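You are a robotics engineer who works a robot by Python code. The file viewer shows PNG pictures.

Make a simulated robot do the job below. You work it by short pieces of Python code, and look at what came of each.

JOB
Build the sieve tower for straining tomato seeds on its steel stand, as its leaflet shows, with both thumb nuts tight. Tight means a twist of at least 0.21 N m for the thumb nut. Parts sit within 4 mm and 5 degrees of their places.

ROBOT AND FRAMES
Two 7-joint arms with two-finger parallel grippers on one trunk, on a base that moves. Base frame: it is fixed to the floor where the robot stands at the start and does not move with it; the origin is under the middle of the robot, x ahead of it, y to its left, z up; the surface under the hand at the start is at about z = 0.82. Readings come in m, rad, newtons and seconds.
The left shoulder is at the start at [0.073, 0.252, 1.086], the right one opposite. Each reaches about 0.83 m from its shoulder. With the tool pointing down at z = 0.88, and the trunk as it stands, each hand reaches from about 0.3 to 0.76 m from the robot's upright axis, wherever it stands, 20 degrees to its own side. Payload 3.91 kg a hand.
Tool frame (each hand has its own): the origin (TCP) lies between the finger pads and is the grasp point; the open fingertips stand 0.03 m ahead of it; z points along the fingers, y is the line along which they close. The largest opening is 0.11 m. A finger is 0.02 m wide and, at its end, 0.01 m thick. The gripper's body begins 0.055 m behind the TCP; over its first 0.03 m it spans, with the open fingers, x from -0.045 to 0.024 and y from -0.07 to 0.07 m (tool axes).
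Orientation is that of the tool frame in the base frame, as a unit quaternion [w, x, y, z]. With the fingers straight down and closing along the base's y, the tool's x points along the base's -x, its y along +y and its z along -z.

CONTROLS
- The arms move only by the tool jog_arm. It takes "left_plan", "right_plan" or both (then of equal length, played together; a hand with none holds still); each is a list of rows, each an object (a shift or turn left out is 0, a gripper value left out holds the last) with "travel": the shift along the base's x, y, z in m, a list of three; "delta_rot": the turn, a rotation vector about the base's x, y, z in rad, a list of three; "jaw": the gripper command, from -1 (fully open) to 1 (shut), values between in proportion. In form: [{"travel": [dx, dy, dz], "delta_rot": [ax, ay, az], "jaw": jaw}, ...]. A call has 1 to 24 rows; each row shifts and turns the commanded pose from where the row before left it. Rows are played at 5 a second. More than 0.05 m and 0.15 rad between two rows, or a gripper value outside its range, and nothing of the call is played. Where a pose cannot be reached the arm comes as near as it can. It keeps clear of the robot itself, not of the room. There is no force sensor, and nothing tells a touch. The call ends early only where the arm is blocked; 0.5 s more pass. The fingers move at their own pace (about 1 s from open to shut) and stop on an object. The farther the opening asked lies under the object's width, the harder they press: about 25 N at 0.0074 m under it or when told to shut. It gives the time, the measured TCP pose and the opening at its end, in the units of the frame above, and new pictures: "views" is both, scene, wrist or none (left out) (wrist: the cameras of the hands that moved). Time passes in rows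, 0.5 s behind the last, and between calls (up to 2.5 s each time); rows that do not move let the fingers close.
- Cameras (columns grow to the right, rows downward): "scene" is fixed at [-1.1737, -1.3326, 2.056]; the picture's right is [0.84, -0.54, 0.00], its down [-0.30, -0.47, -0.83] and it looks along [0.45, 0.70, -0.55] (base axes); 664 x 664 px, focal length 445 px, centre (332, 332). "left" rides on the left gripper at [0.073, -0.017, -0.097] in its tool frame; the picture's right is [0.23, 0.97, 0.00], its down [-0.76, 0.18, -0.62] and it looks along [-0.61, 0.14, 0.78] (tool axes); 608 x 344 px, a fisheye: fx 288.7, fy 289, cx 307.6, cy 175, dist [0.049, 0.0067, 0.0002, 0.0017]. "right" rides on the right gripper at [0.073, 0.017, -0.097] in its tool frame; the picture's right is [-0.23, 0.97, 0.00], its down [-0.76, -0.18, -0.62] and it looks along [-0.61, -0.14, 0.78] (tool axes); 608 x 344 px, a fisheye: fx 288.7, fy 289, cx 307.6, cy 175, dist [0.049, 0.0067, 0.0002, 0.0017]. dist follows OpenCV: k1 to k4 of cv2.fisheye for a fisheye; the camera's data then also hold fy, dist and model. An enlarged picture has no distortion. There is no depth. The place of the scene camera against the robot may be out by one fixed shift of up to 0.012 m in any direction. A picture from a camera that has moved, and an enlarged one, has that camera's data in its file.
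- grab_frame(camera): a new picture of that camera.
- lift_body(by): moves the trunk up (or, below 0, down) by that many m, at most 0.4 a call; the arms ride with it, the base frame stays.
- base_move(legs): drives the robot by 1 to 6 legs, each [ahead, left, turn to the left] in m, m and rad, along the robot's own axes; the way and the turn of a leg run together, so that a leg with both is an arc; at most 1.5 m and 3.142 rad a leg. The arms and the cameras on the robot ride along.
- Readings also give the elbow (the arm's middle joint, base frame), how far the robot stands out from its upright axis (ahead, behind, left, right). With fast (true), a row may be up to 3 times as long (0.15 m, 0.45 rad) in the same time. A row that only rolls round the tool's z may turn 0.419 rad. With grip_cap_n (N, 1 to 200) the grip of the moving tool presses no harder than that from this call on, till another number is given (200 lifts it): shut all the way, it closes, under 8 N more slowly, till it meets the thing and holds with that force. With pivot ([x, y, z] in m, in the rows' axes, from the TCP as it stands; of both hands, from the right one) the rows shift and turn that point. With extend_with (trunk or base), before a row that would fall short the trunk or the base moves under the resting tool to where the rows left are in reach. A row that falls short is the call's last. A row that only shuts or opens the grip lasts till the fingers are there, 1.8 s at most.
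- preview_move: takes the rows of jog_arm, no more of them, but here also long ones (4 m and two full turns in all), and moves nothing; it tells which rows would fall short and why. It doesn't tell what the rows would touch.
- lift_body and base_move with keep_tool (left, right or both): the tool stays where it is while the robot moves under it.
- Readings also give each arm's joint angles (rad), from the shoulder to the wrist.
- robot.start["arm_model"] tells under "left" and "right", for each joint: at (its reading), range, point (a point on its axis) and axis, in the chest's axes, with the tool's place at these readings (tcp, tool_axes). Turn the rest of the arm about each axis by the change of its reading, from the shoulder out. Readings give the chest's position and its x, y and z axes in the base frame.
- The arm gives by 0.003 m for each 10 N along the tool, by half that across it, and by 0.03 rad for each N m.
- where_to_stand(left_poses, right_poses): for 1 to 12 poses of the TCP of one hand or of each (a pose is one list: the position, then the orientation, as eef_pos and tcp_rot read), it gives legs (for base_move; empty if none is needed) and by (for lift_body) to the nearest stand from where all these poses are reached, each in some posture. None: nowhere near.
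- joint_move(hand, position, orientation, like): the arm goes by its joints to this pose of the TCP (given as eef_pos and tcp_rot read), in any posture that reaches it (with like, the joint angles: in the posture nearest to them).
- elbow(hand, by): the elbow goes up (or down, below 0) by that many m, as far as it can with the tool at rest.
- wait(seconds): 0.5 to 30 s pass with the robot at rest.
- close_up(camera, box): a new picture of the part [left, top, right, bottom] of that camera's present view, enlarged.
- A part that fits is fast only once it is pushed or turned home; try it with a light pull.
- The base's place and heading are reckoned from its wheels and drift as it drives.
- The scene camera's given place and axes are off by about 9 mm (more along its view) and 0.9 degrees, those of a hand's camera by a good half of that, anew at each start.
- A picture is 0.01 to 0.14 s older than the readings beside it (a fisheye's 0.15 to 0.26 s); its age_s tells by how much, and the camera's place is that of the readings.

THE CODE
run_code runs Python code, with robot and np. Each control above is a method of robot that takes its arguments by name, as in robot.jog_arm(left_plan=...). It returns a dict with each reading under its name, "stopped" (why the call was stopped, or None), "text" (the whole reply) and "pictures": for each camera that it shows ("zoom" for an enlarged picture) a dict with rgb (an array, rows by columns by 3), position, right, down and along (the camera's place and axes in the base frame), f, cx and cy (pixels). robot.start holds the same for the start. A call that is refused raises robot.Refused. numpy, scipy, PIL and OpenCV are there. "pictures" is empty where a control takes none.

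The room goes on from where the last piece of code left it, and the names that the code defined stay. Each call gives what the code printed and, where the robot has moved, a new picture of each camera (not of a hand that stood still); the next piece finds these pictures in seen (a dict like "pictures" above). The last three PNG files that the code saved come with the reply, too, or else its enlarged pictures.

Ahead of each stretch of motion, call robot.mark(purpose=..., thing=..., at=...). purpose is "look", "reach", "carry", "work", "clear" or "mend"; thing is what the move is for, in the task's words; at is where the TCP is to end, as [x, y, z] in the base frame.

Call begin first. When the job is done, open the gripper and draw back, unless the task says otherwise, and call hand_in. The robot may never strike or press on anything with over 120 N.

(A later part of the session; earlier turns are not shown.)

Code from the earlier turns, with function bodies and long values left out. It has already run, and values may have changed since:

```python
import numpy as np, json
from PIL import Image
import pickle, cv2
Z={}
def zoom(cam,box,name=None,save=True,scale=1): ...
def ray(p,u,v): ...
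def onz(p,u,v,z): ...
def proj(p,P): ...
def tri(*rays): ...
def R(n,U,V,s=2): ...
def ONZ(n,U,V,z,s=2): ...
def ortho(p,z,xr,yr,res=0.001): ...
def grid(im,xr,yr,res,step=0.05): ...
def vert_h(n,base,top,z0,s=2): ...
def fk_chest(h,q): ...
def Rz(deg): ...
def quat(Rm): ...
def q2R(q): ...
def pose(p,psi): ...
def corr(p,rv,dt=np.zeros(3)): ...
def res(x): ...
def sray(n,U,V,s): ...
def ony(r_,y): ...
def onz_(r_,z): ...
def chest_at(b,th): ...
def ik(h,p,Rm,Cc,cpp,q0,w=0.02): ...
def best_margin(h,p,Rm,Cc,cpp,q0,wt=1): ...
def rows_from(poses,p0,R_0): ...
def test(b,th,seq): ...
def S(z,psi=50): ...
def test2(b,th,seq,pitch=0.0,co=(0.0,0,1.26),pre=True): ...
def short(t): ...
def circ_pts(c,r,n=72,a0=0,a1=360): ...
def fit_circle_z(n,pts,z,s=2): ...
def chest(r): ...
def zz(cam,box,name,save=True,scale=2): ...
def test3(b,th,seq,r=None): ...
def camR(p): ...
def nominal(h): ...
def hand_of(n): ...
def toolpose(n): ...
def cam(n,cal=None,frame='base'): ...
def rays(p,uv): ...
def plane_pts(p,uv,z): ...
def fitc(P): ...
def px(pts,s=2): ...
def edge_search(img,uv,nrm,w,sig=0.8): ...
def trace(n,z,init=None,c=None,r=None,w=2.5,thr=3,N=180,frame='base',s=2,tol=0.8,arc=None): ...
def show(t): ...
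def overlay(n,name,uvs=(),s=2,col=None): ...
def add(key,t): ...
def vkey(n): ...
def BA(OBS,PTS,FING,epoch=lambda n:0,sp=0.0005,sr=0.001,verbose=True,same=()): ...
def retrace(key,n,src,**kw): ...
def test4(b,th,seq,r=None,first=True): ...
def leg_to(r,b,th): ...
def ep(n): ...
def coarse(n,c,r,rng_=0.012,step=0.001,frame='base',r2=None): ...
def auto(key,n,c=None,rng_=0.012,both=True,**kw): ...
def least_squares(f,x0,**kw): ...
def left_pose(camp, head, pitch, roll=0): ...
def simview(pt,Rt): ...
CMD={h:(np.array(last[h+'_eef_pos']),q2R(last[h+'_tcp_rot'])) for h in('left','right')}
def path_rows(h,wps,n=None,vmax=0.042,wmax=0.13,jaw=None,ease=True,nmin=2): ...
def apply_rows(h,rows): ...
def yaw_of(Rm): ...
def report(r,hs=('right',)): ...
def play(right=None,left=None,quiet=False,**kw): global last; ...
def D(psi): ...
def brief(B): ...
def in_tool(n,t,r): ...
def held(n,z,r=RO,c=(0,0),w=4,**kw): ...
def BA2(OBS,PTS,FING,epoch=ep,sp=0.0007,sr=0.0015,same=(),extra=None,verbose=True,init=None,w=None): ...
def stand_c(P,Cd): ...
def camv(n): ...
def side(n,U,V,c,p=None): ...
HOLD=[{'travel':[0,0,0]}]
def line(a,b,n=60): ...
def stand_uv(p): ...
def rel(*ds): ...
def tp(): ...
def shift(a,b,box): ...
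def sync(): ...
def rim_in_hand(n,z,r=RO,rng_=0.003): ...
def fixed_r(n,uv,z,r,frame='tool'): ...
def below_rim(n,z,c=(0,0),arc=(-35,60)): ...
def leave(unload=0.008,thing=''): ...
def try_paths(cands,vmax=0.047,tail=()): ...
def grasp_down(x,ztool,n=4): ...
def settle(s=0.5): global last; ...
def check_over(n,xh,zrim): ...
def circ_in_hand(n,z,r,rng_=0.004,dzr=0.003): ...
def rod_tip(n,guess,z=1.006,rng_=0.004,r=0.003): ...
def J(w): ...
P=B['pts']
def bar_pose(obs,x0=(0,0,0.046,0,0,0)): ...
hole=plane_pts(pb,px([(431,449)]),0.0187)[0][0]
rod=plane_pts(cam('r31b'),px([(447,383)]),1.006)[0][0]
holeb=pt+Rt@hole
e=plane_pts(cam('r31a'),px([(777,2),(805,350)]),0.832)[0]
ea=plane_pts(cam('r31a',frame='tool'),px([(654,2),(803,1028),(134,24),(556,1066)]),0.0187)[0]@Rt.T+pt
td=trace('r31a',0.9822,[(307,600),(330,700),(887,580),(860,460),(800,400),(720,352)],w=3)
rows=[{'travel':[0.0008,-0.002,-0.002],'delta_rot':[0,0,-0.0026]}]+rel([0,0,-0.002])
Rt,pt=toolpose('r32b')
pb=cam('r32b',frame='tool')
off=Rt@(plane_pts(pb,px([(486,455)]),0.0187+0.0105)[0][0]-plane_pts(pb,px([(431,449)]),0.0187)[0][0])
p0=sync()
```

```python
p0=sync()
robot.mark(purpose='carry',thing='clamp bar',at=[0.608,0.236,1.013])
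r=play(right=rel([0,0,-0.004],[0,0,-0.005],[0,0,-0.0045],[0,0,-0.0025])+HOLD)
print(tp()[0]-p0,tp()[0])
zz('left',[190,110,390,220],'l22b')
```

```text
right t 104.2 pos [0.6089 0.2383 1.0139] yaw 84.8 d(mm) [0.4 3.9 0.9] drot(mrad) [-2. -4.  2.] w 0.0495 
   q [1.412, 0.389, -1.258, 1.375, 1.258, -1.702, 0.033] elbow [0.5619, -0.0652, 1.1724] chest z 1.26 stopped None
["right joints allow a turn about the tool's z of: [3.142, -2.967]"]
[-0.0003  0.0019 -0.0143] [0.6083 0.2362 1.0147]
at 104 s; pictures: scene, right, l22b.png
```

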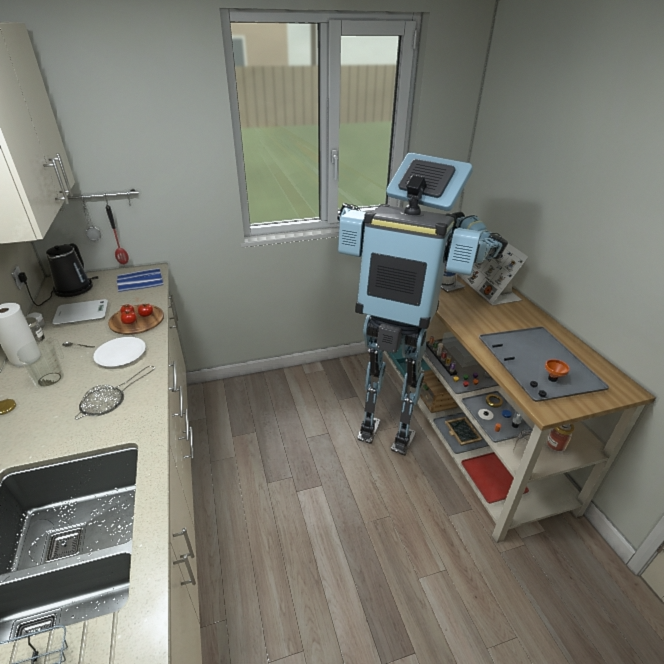

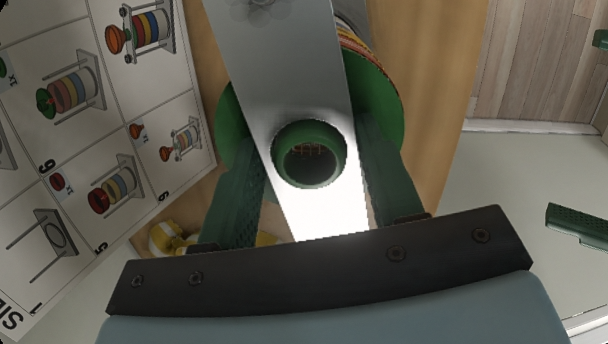

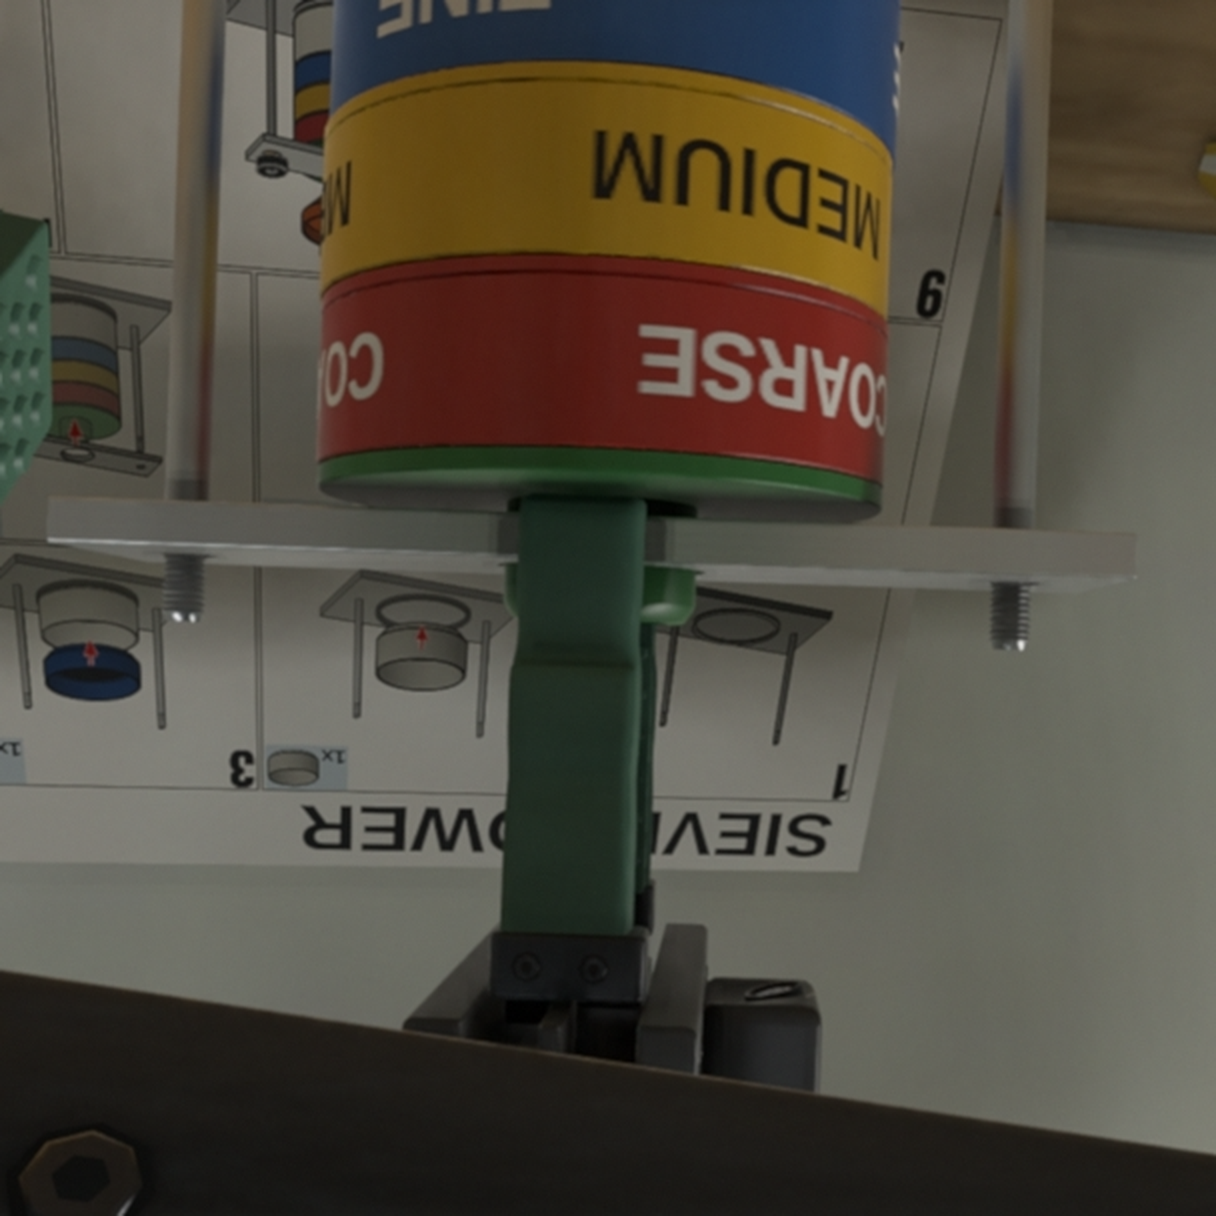

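```python
robot.mark(purpose='clear',thing='clamp bar',at=[0.608,0.236,1.055])
r=play(right=rel([0,0,-0.002])+[{'jaw':J(0.06)}]+rel([0,0,0.012],[0,0,0.022],[0,0,0.01]))
zz('left',[190,110,390,220],'l23b');zz('right',[140,0,480,240],'r34a')
# lobes of the nuts from the start view
for k in('n1','n2'):
    p=cam('r0a');c=P[k];a=np.radians(np.arange(0,360,1.0));rs=np.arange(0.012,0.018,0.0001)
    g=Z['r0a']['rgb'].astype(float).mean(2)
    im=ortho(p,c[2],(c[0]-0.02,c[0]+0.02),(c[1]-0.02,c[1]+0.02),0.0001)
    Z['o'+k]={'rgb':np.clip(im.astype(float)*2.2,0,255).astype(np.uint8)}
Image.fromarray(np.concatenate([Z['on1']['rgb'][:400,:400],Z['on2']['rgb'][:400,:400]],1)).save('ov1.png')
```

```text
right t 105.8 pos [0.6095 0.237  1.0574] yaw 84.8 d(mm) [1.  2.6 2.4] drot(mrad) [-2. -4.  2.] w 0.0592 
   q [1.47, 0.386, -1.222, 1.388, 1.299, -1.775, 0.045] elbow [0.5639, -0.0665, 1.193] chest z 1.26 stopped None
["right joints allow a turn about the tool's z of: [2.967, -2.967]"]
at 106 s; pictures: scene, right, l23b.png, r34a.png, ov1.png
```

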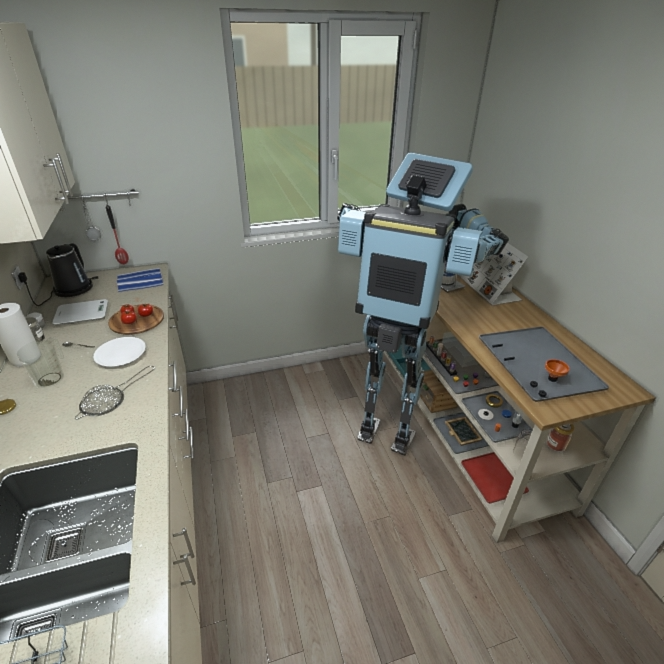

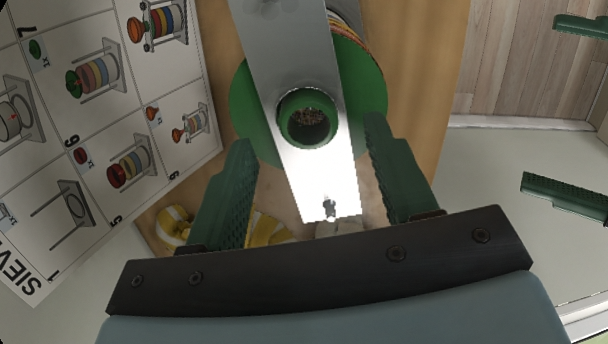

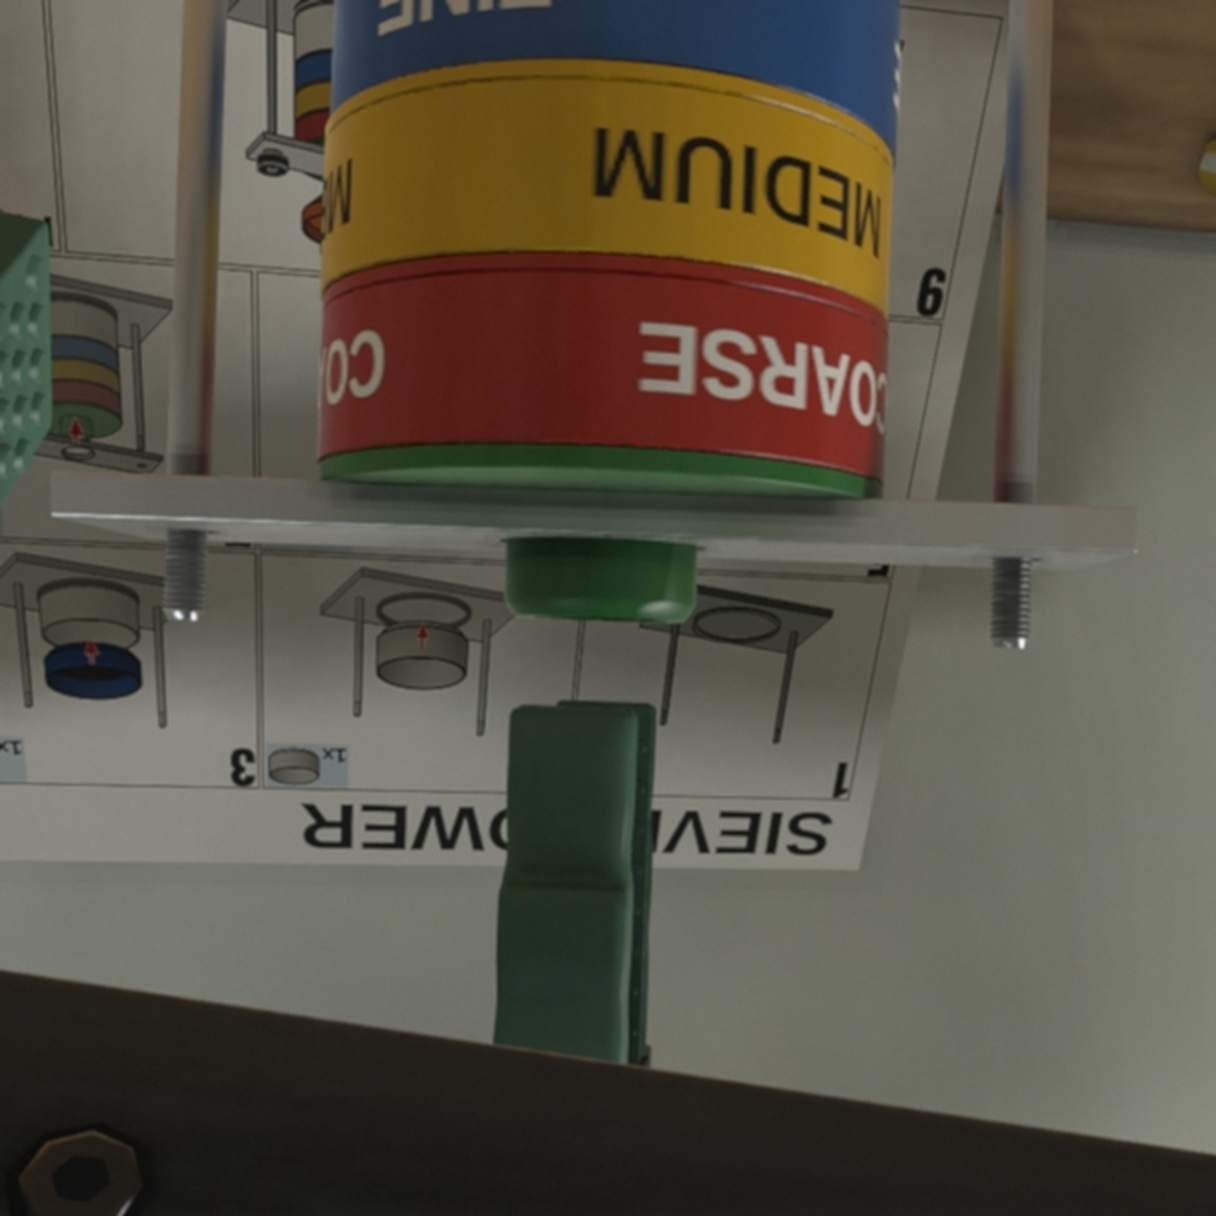

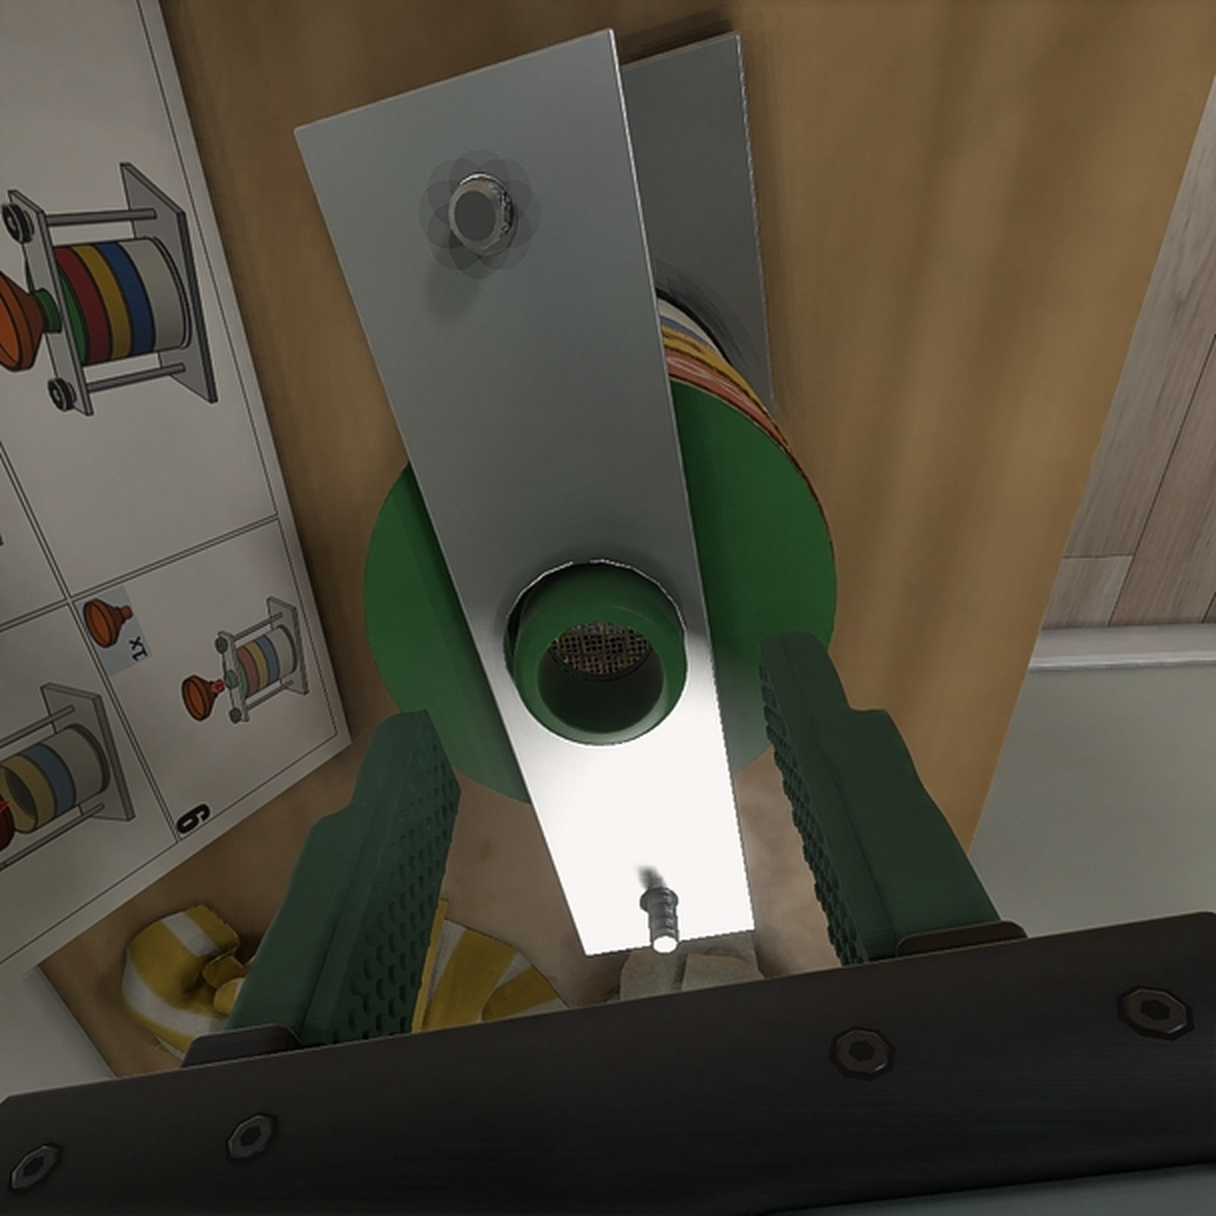

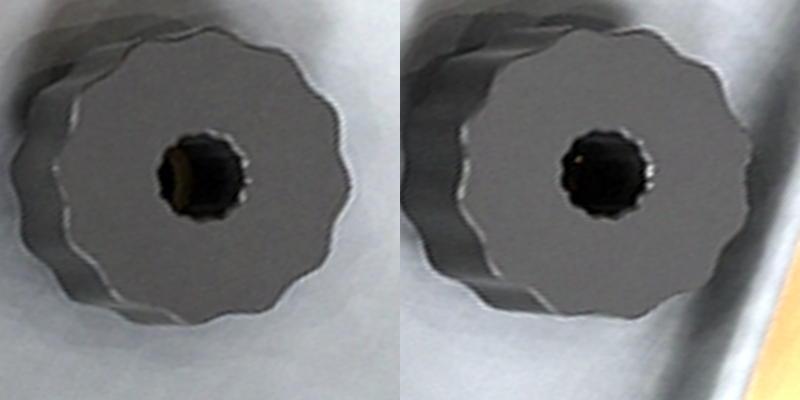

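```python
N1=np.array([0.2742,-0.6084,0.841]);N2=np.array([0.2543,-0.6635,0.841])
RN=np.array([0.6010,0.1591,1.006]);RF=np.array([0.6155,0.3141,1.006])
def cand(psi,end,zs=(1.06,1.0,0.95,0.945,0.925)):
    ps=np.linspace(84.8,psi,7)
    return [((0.597,0.14,zs[0]),D(ps[1])),((0.595,-0.03,zs[1]),D(ps[2])),((0.555,-0.26,zs[2]),D(ps[3])),((0.41,-0.455,zs[3]),D(ps[5])),((0.295,-0.58,zs[4]),D(psi)),(end,D(psi))]
for psi in (132,102):
    wps=cand(psi,(N1[0],N1[1],0.885))
    rows=path_rows('right',wps,vmax=0.047);print(psi,len(rows))
    for k in (1,):
        pv=robot.preview_move(right_plan=rows[:24])['text'];print(pv[:700])
```

```text
132 23
every row is in reach
102 23
every row is in reach
at 106 s; pictures: scene
```

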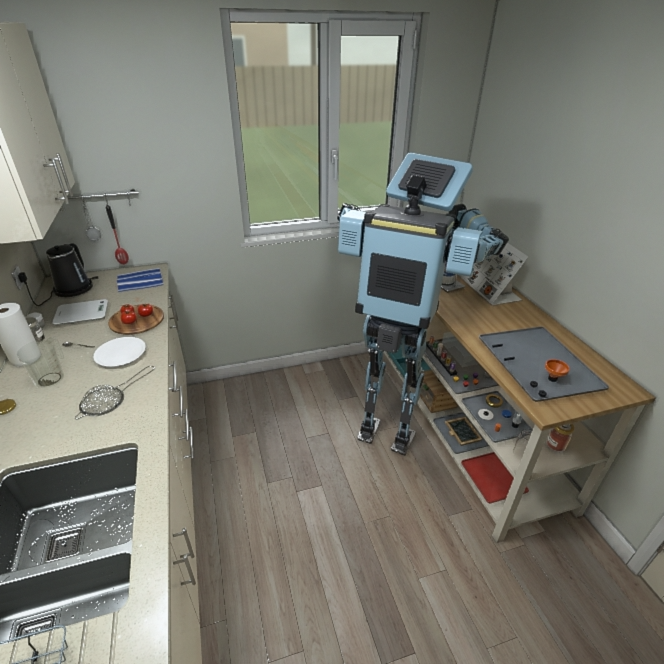

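```python
wps=cand(132,(N1[0],N1[1],0.885))
rows=path_rows('right',wps,vmax=0.047,jaw=J(0.046))
robot.mark(purpose='reach',thing='first thumb nut',at=[float(N1[0]),float(N1[1]),0.859])
r=play(right=rows+HOLD)
print(tp()[0])
zz('right',[175,0,455,280],'r35a')
```

```text
right t 110.7 pos [ 0.2724 -0.6044  0.8862] yaw 131.7 d(mm) [-1.8  4.   1.2] drot(mrad) [-0.  0. -5.] w 0.0455 
   q [1.367, 2.55, -2.391, 1.625, 2.002, -0.59, -2.997] elbow [0.15, -0.4654, 1.325] chest z 1.2602 stopped None
["right joints allow a turn about the tool's z of: [6.283, 0.0]"]
[ 0.2731 -0.6049  0.8854]
at 111 s; pictures: scene, right, r35a.png
```

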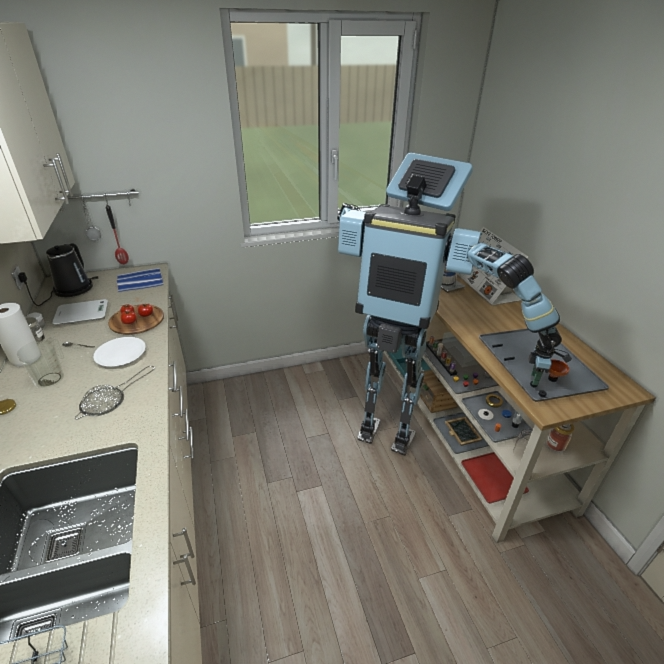

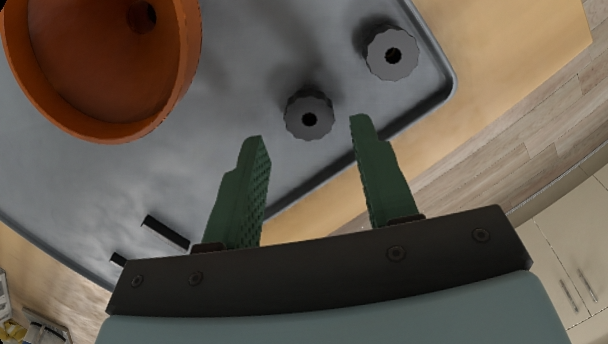

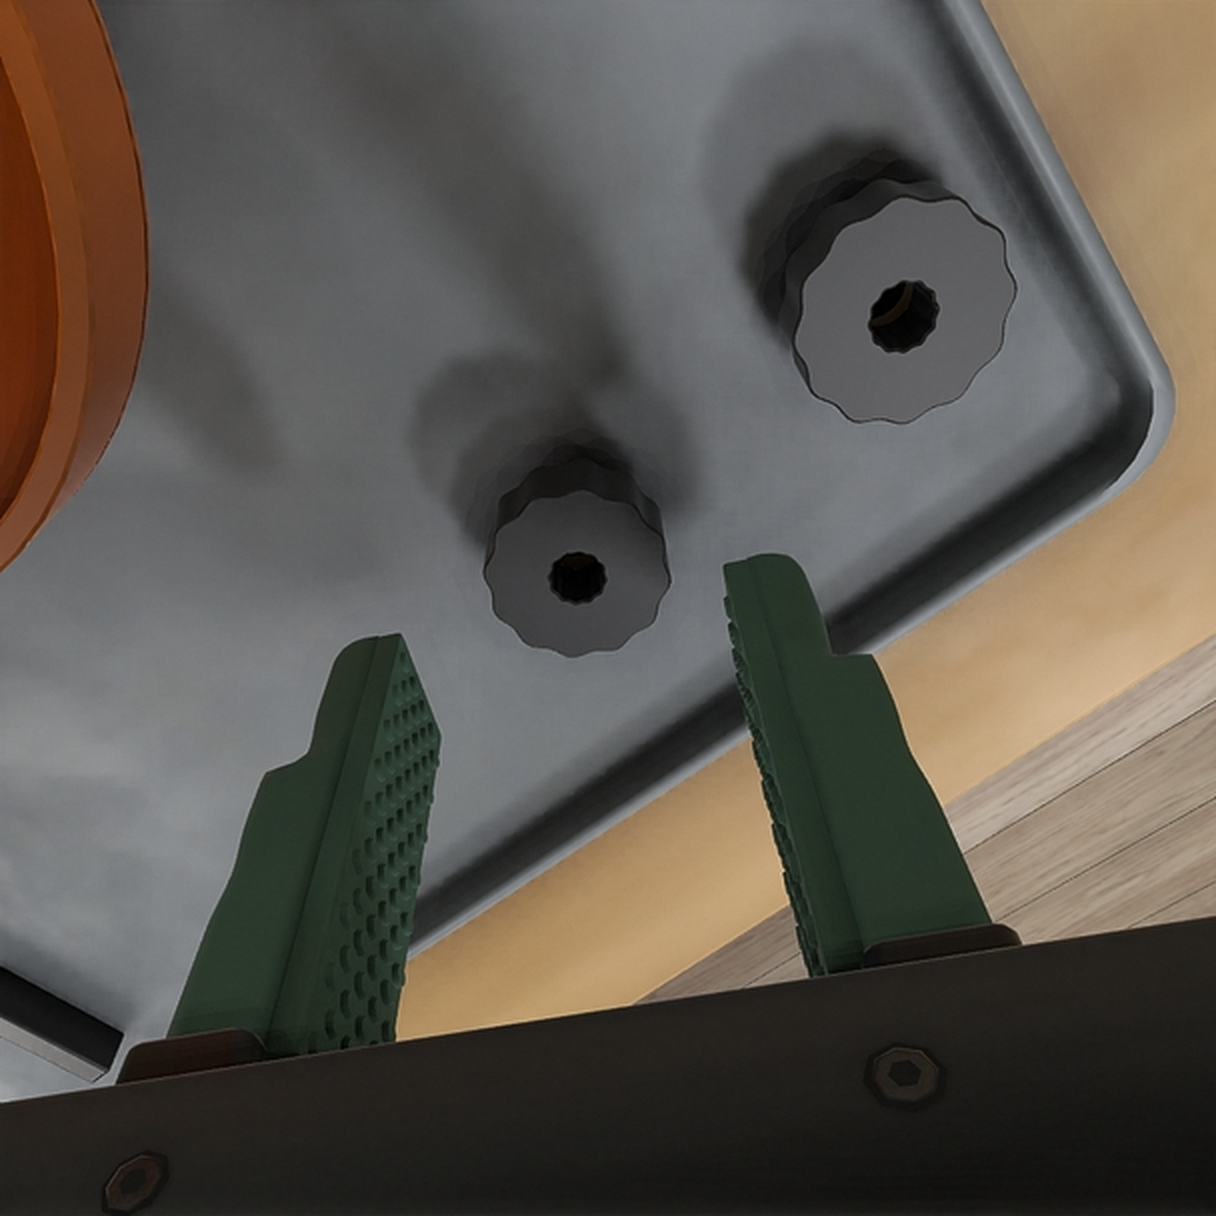

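```python
def nut_fit(n,z,c0,frame='base',r0=0.0146,amp=0.0004,N=240,arc=None,name=None,rb=0.0044):
    p=cam(n,frame=frame)
    c=np.array(c0[:2],float)
    A=np.linspace(0,2*np.pi,N,endpoint=False) if arc is None else np.radians(np.linspace(arc[0],arc[1],N))
    g=cv2.GaussianBlur(p['rgb'].astype(np.float32).mean(2),(0,0),0.7)
    def prof(c,rs):
        X=c[0]+np.outer(np.cos(A),rs);Y=c[1]+np.outer(np.sin(A),rs)
        uv=proj(p,np.c_[X.ravel(),Y.ravel(),np.full(X.size,z)]).reshape(X.shape+(2,)).astype(np.float32)
        return cv2.remap(g,uv[...,0],uv[...,1],cv2.INTER_LINEAR),X,Y
    out={}
    for it in range(3):
        w=(0.002,0.0013,0.001)[it]
        rs=np.linspace(r0-w,r0+w,61);I,X,Y=prof(c,rs)
        ref=np.median(prof(c,np.array([0.009,0.010,0.011]))[0])
        dv=np.abs(I-ref)>6
        k=np.argmax(dv,1);ok=dv.any(1)&(k>0)
        Q=np.c_[X[np.arange(N),k],Y[np.arange(N),k]][ok]
        def res(x):
            d=Q-x[:2];a=np.arctan2(d[:,1],d[:,0]);return np.hypot(*d.T)-(x[2]+x[3]*np.cos(12*a)+x[4]*np.sin(12*a))
        s=least_squares(res,[c[0],c[1],r0,0,0],loss='cauchy',f_scale=1.5e-4,x_scale=1e-3);c=s.x[:2];r0=s.x[2]
    ph=np.degrees(np.arctan2(s.x[4],s.x[3]))/12
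    if name: overlay(n,name,[proj(p,np.c_[Q,np.full(len(Q),z)]),proj(p,np.array([[c[0],c[1],z]]))])
    return dict(c=np.array([c[0],c[1],z]),r=r0,amp=np.hypot(*s.x[3:]),lobe=ph,rms=np.sqrt(np.median(s.fun**2)),k=int(ok.sum()))
c0=plane_pts(cam('r35a'),px([[578,577]]),0.841)[0][0];c2=plane_pts(cam('r35a'),px([[903,316]]),0.841)[0][0]
print(c0,c2)
f1=nut_fit('r35a',0.841,c0,name='o1');f2=nut_fit('r35a',0.841,c2)
print(f1,f2)
Rt,pt=toolpose('r35a');print(Rt.T@(f1['c']-pt),yaw_of(Rt))
```

```text
[ 0.2751 -0.6103  0.841 ] [ 0.2555 -0.6645  0.841 ]
{'c': array([ 0.2753, -0.61  ,  0.841 ]), 'r': np.float64(0.013615947384447916), 'amp': np.float64(0.00045493518265644895), 'lobe': np.float64(-4.345793913738275), 'rms': np.float64(6.928963285493181e-05), 'k': 105} {'c': array([ 0.2553, -0.6644,  0.841 ]), 'r': np.float64(0.013752632778401731), 'amp': np.float64(0.00040762566291340424), 'lobe': np.float64(11.562250488486237), 'rms': np.float64(4.934345818970523e-05), 'k': 227}
[0.0051 0.0018 0.0445] 131.76645389531976
at 111 s; pictures: o1.png
```

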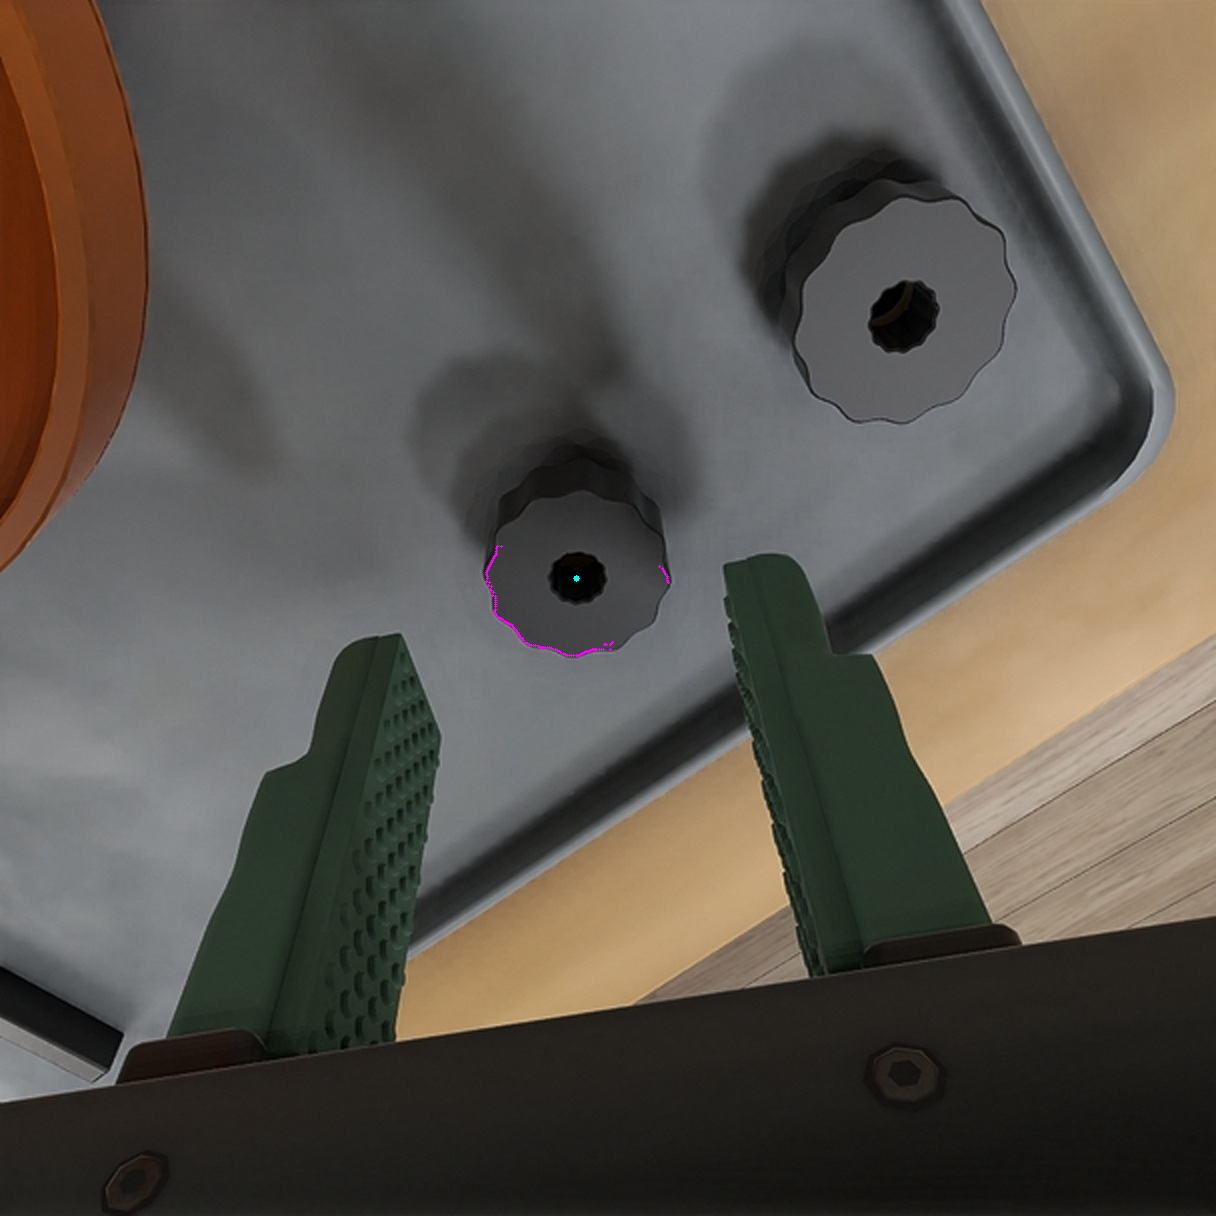

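```python
pc=cam('r35a',frame='tool')
print(plane_pts(pc,px([[400,633],[440,737],[724,563]]),0.030)[0])
x=Rt.T@(np.array([0.2750,-0.6098,0.8405])-pt);print(x)
p=sync();R_=CMD['right'][1];off=R_@np.array([x[0],x[1],0]);dz=x[2]-0.018
rows=rel(off*0.85+[0,0,-0.001],off*0.15+[0,0,-0.003],[0,0,-(dz-0.004)*0.4],[0,0,-(dz-0.004)*0.4],[0,0,-(dz-0.004)*0.2])
print(robot.preview_move(right_plan=rows)['text'])
```

```text
[[ 0.0098 -0.0236  0.03  ]
 [-0.0095 -0.0236  0.03  ]
 [ 0.0099  0.024   0.03  ]]
[0.0048 0.0019 0.045 ]
every row is in reach
at 111 s; pictures: scene
```

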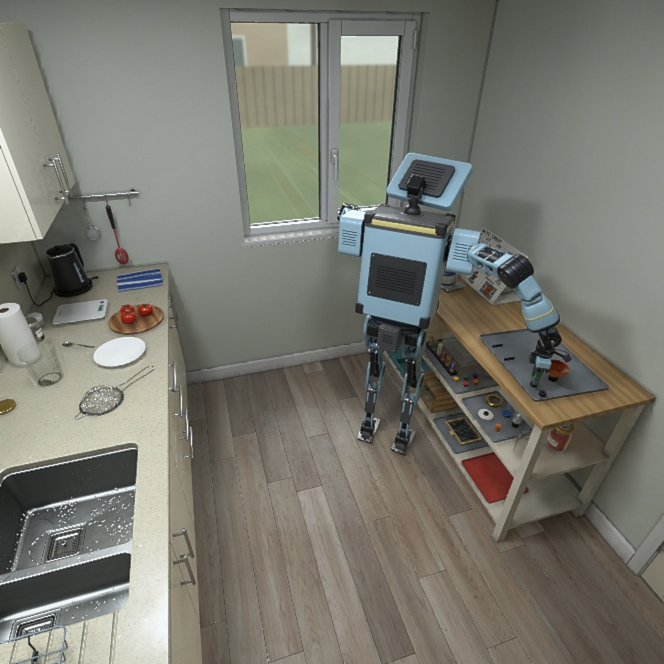

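```python
r=play(right=rows+HOLD)
zz('right',[230,90,390,250],'r36a')
Rt,pt=toolpose('r36a');print(pt,Rt.T@(np.array([0.2750,-0.6098,0.8405])-pt))
```

```text
right t 112.1 pos [ 0.2753 -0.6105  0.8603] yaw 131.7 d(mm) [ 0.3 -0.8  1.8] drot(mrad) [-3. -1. -5.] w 0.0455 
   q [1.456, 2.513, -2.449, 1.545, 1.983, -0.585, -2.998] elbow [0.1556, -0.4744, 1.2996] chest z 1.2602 stopped None
["right joints allow a turn about the tool's z of: [6.109, 0.0]"]
[ 0.276  -0.6124  0.8594] [-0.0026 -0.0011  0.0189]
at 112 s; pictures: scene, right, r36a.png
```

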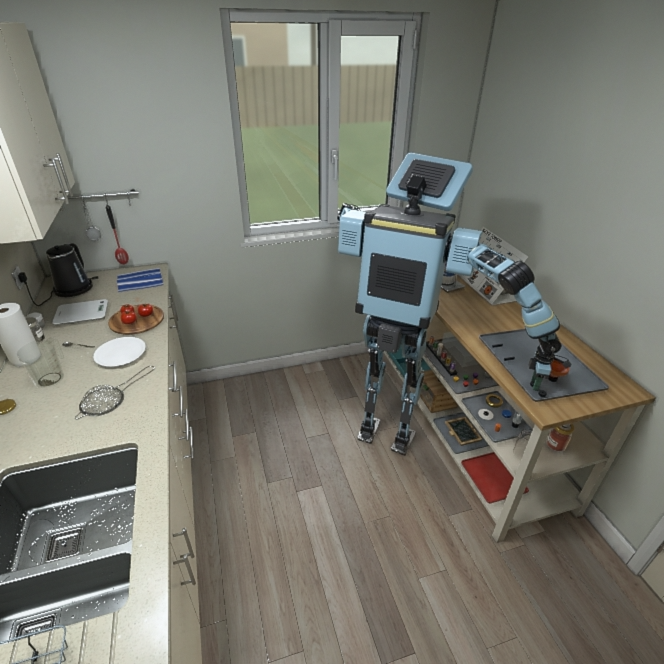

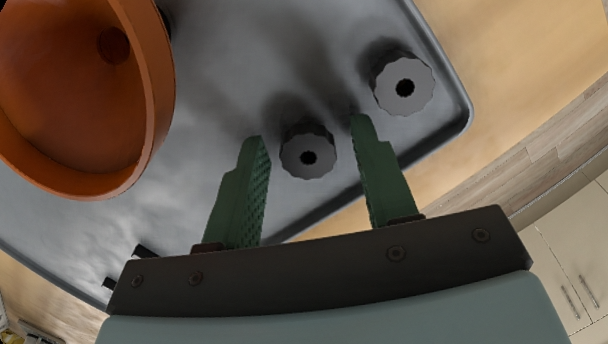

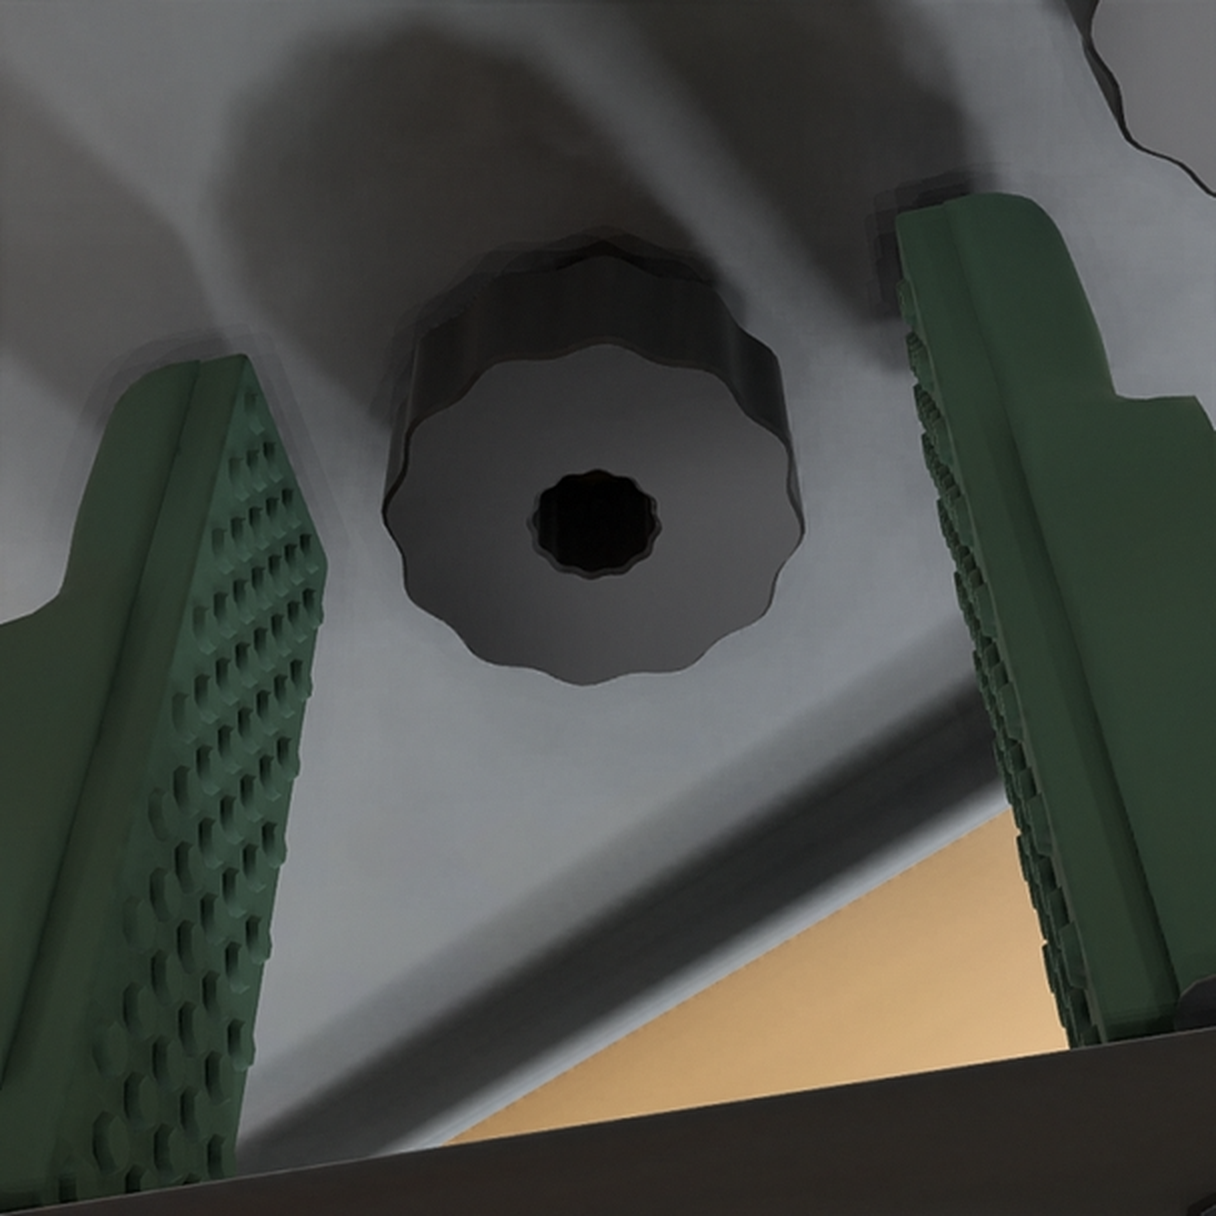

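```python
tips=px([[600,343],[706,366],[784,440],[804,533],[766,614],[683,670],[584,685],[486,663],[410,601],[386,512],[409,432],[497,366]])
for z in (0.838,0.840,0.841,0.842):
    Q=plane_pts(cam('r36a'),tips,z)[0];c,r_=fitc(Q)
    a=plane_pts(cam('r35a'),px([[577.5,577.5]]),z)[0][0];b=plane_pts(cam('r36a'),px([[595,524]]),z)[0][0]
    print(z,c,r_,a,b,'tool',Rt.T@(b-pt))
```

```text
0.838 [ 0.2735 -0.6081] 0.01499574111477502 [ 0.2744 -0.6089  0.838 ] [ 0.2735 -0.6082  0.838 ] tool [-0.0049 -0.001   0.0214]
0.84 [ 0.2741 -0.6093] 0.014752998557205075 [ 0.2749 -0.6098  0.84  ] [ 0.2742 -0.6094  0.84  ] tool [-0.0035 -0.0007  0.0194]
0.841 [ 0.2745 -0.6099] 0.014631627278453808 [ 0.2751 -0.6102  0.841 ] [ 0.2745 -0.61    0.841 ] tool [-0.0028 -0.0006  0.0184]
0.842 [ 0.2748 -0.6105] 0.014510255999667102 [ 0.2754 -0.6107  0.842 ] [ 0.2749 -0.6106  0.842 ] tool [-0.0021 -0.0004  0.0174]
at 112 s; pictures: none, as the robot has not moved
```

```python
off=CMD['right'][1]@np.array([-0.0035,-0.0007,0.0005])
r=play(right=rel(off)+HOLD+[{'jaw':1.0}])
zz('right',[230,90,390,250],'r37a')
print(toolpose('r37a')[1])
```

```text
right t 113.6 pos [ 0.2748 -0.6086  0.8586] yaw 131.7 d(mm) [ 1.7 -2.   0.6] drot(mrad) [-3. -1. -5.] w 0.0289 
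   q [1.452, 2.515, -2.452, 1.557, 1.976, -0.576, -2.99] elbow [0.1555, -0.4738, 1.2988] chest z 1.2602 stopped None
["right joints allow a turn about the tool's z of: [6.109, 0.0]"]
[ 0.2753 -0.6096  0.859 ]
at 114 s; pictures: scene, right, r37a.png
```

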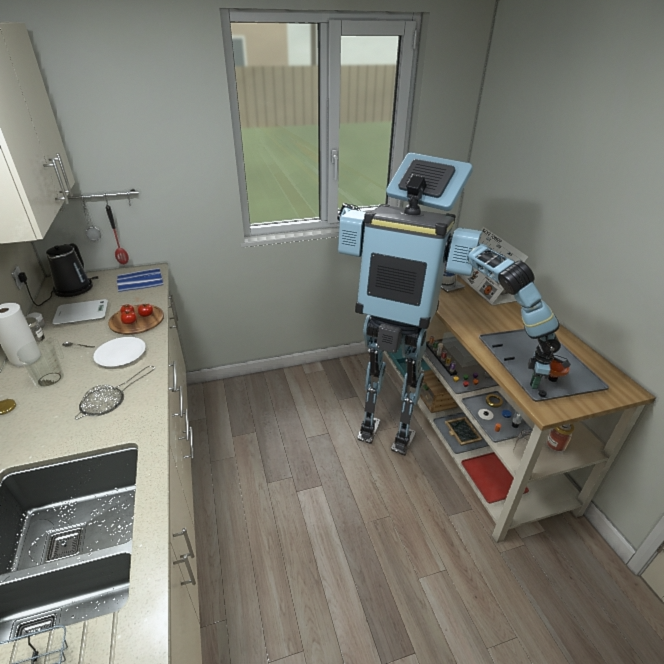

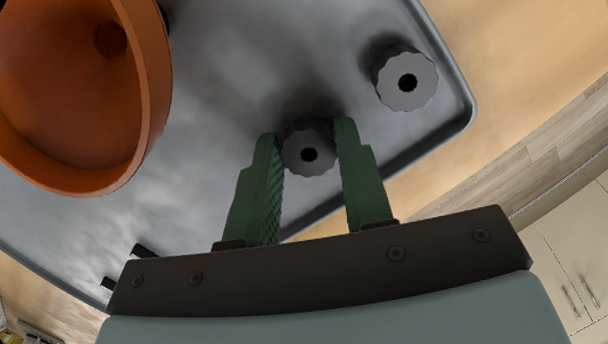

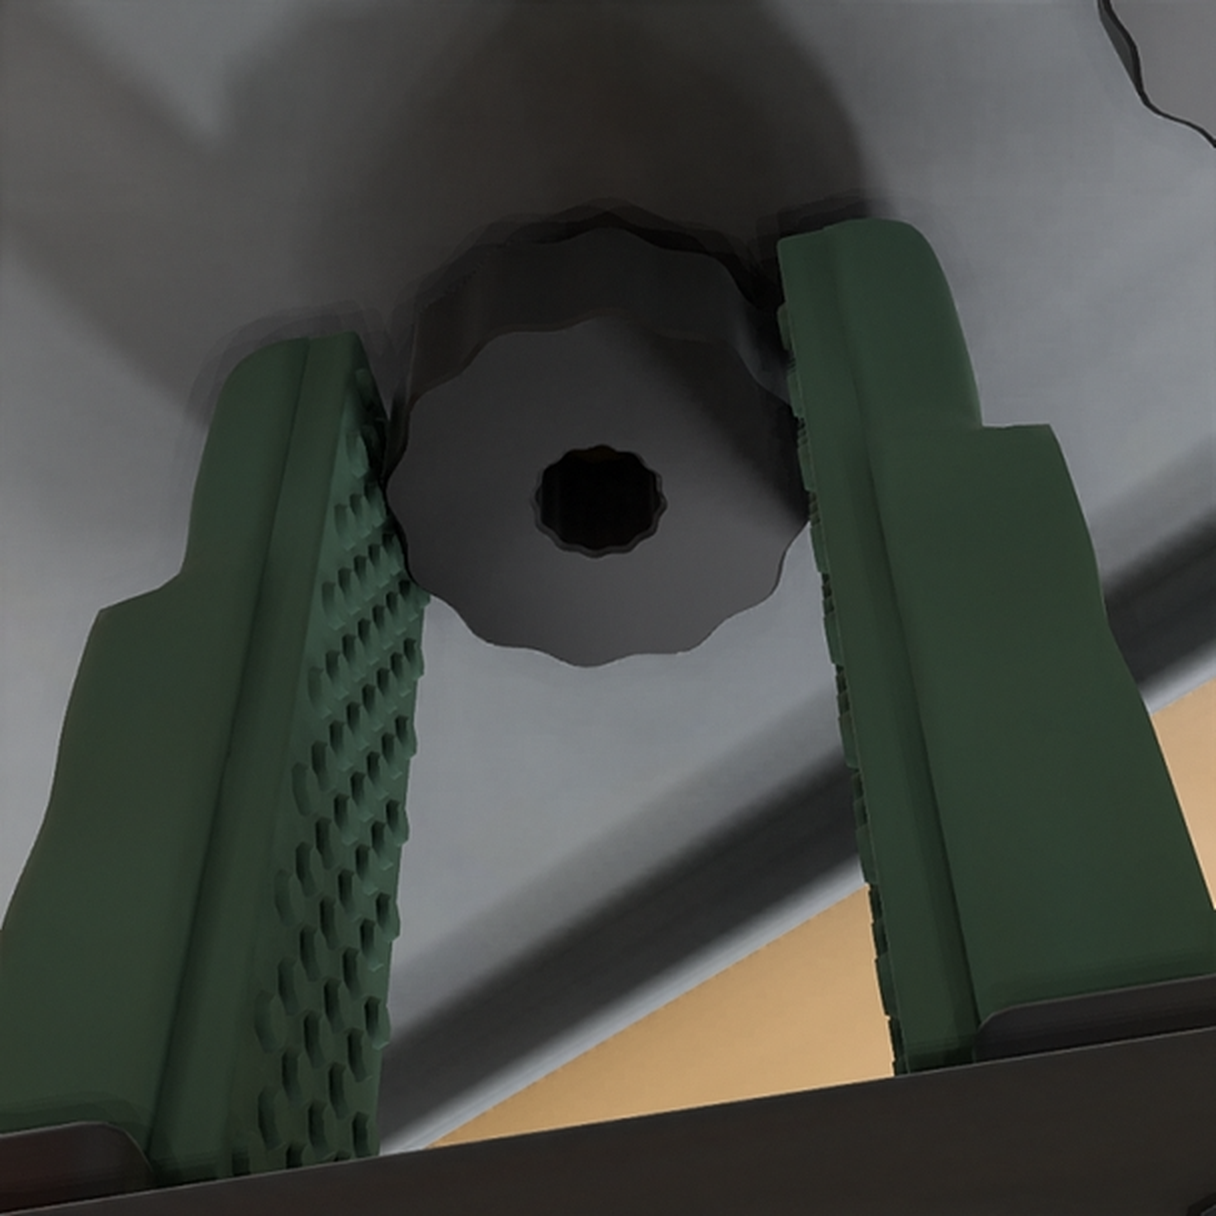

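```python
tips=px([[603,316],[712,340],[776,592],[692,650],[595,666],[494,644],[414,582],[388,490],[412,407],[499,339]])
pc=cam('r37a',frame='tool')
for z in (0.018,0.020,0.021,0.022):
    c,r_=fitc(plane_pts(pc,tips,z)[0]);b=plane_pts(pc,px([[599,501]]),z)[0][0];print(z,c,r_,b)
def carry(rod,psi1,z1,psi0=132,start=None):
    s=CMD['right'][0] if start is None else start
    f=lambda u:D(psi0+(psi1-psi0)*u)
    return [((s[0],s[1]+0.001,s[2]+0.025),f(0)),((0.297,-0.575,0.93),f(0.0)),((0.415,-0.45,0.95),f(0.1)),((0.555,-0.26,0.955),f(0.35)),((0.593,-0.04,1.0),f(0.7)),((0.597,0.09,1.062),f(0.92)),((rod[0],rod[1],z1),f(1))]
sync()
for psi in (250,):
    wps=carry(RN,psi,1.066)
    rows=path_rows('right',wps,vmax=0.048,wmax=0.145);print(len(rows))
    print(robot.preview_move(right_plan=rows[:24])['text'])
```

```text
0.018 [-0.0009  0.0002] 0.014691137541391588 [-0.0007  0.0002  0.018 ]
0.02 [-0.0022 -0.0001] 0.014936336420567712 [-0.0021 -0.0001  0.02  ]
0.021 [-0.0029 -0.0002] 0.015058935860155782 [-0.0027 -0.0003  0.021 ]
0.022 [-0.0035 -0.0004] 0.015181535299743846 [-0.0034 -0.0004  0.022 ]
22
every row is in reach
at 114 s; pictures: scene
```

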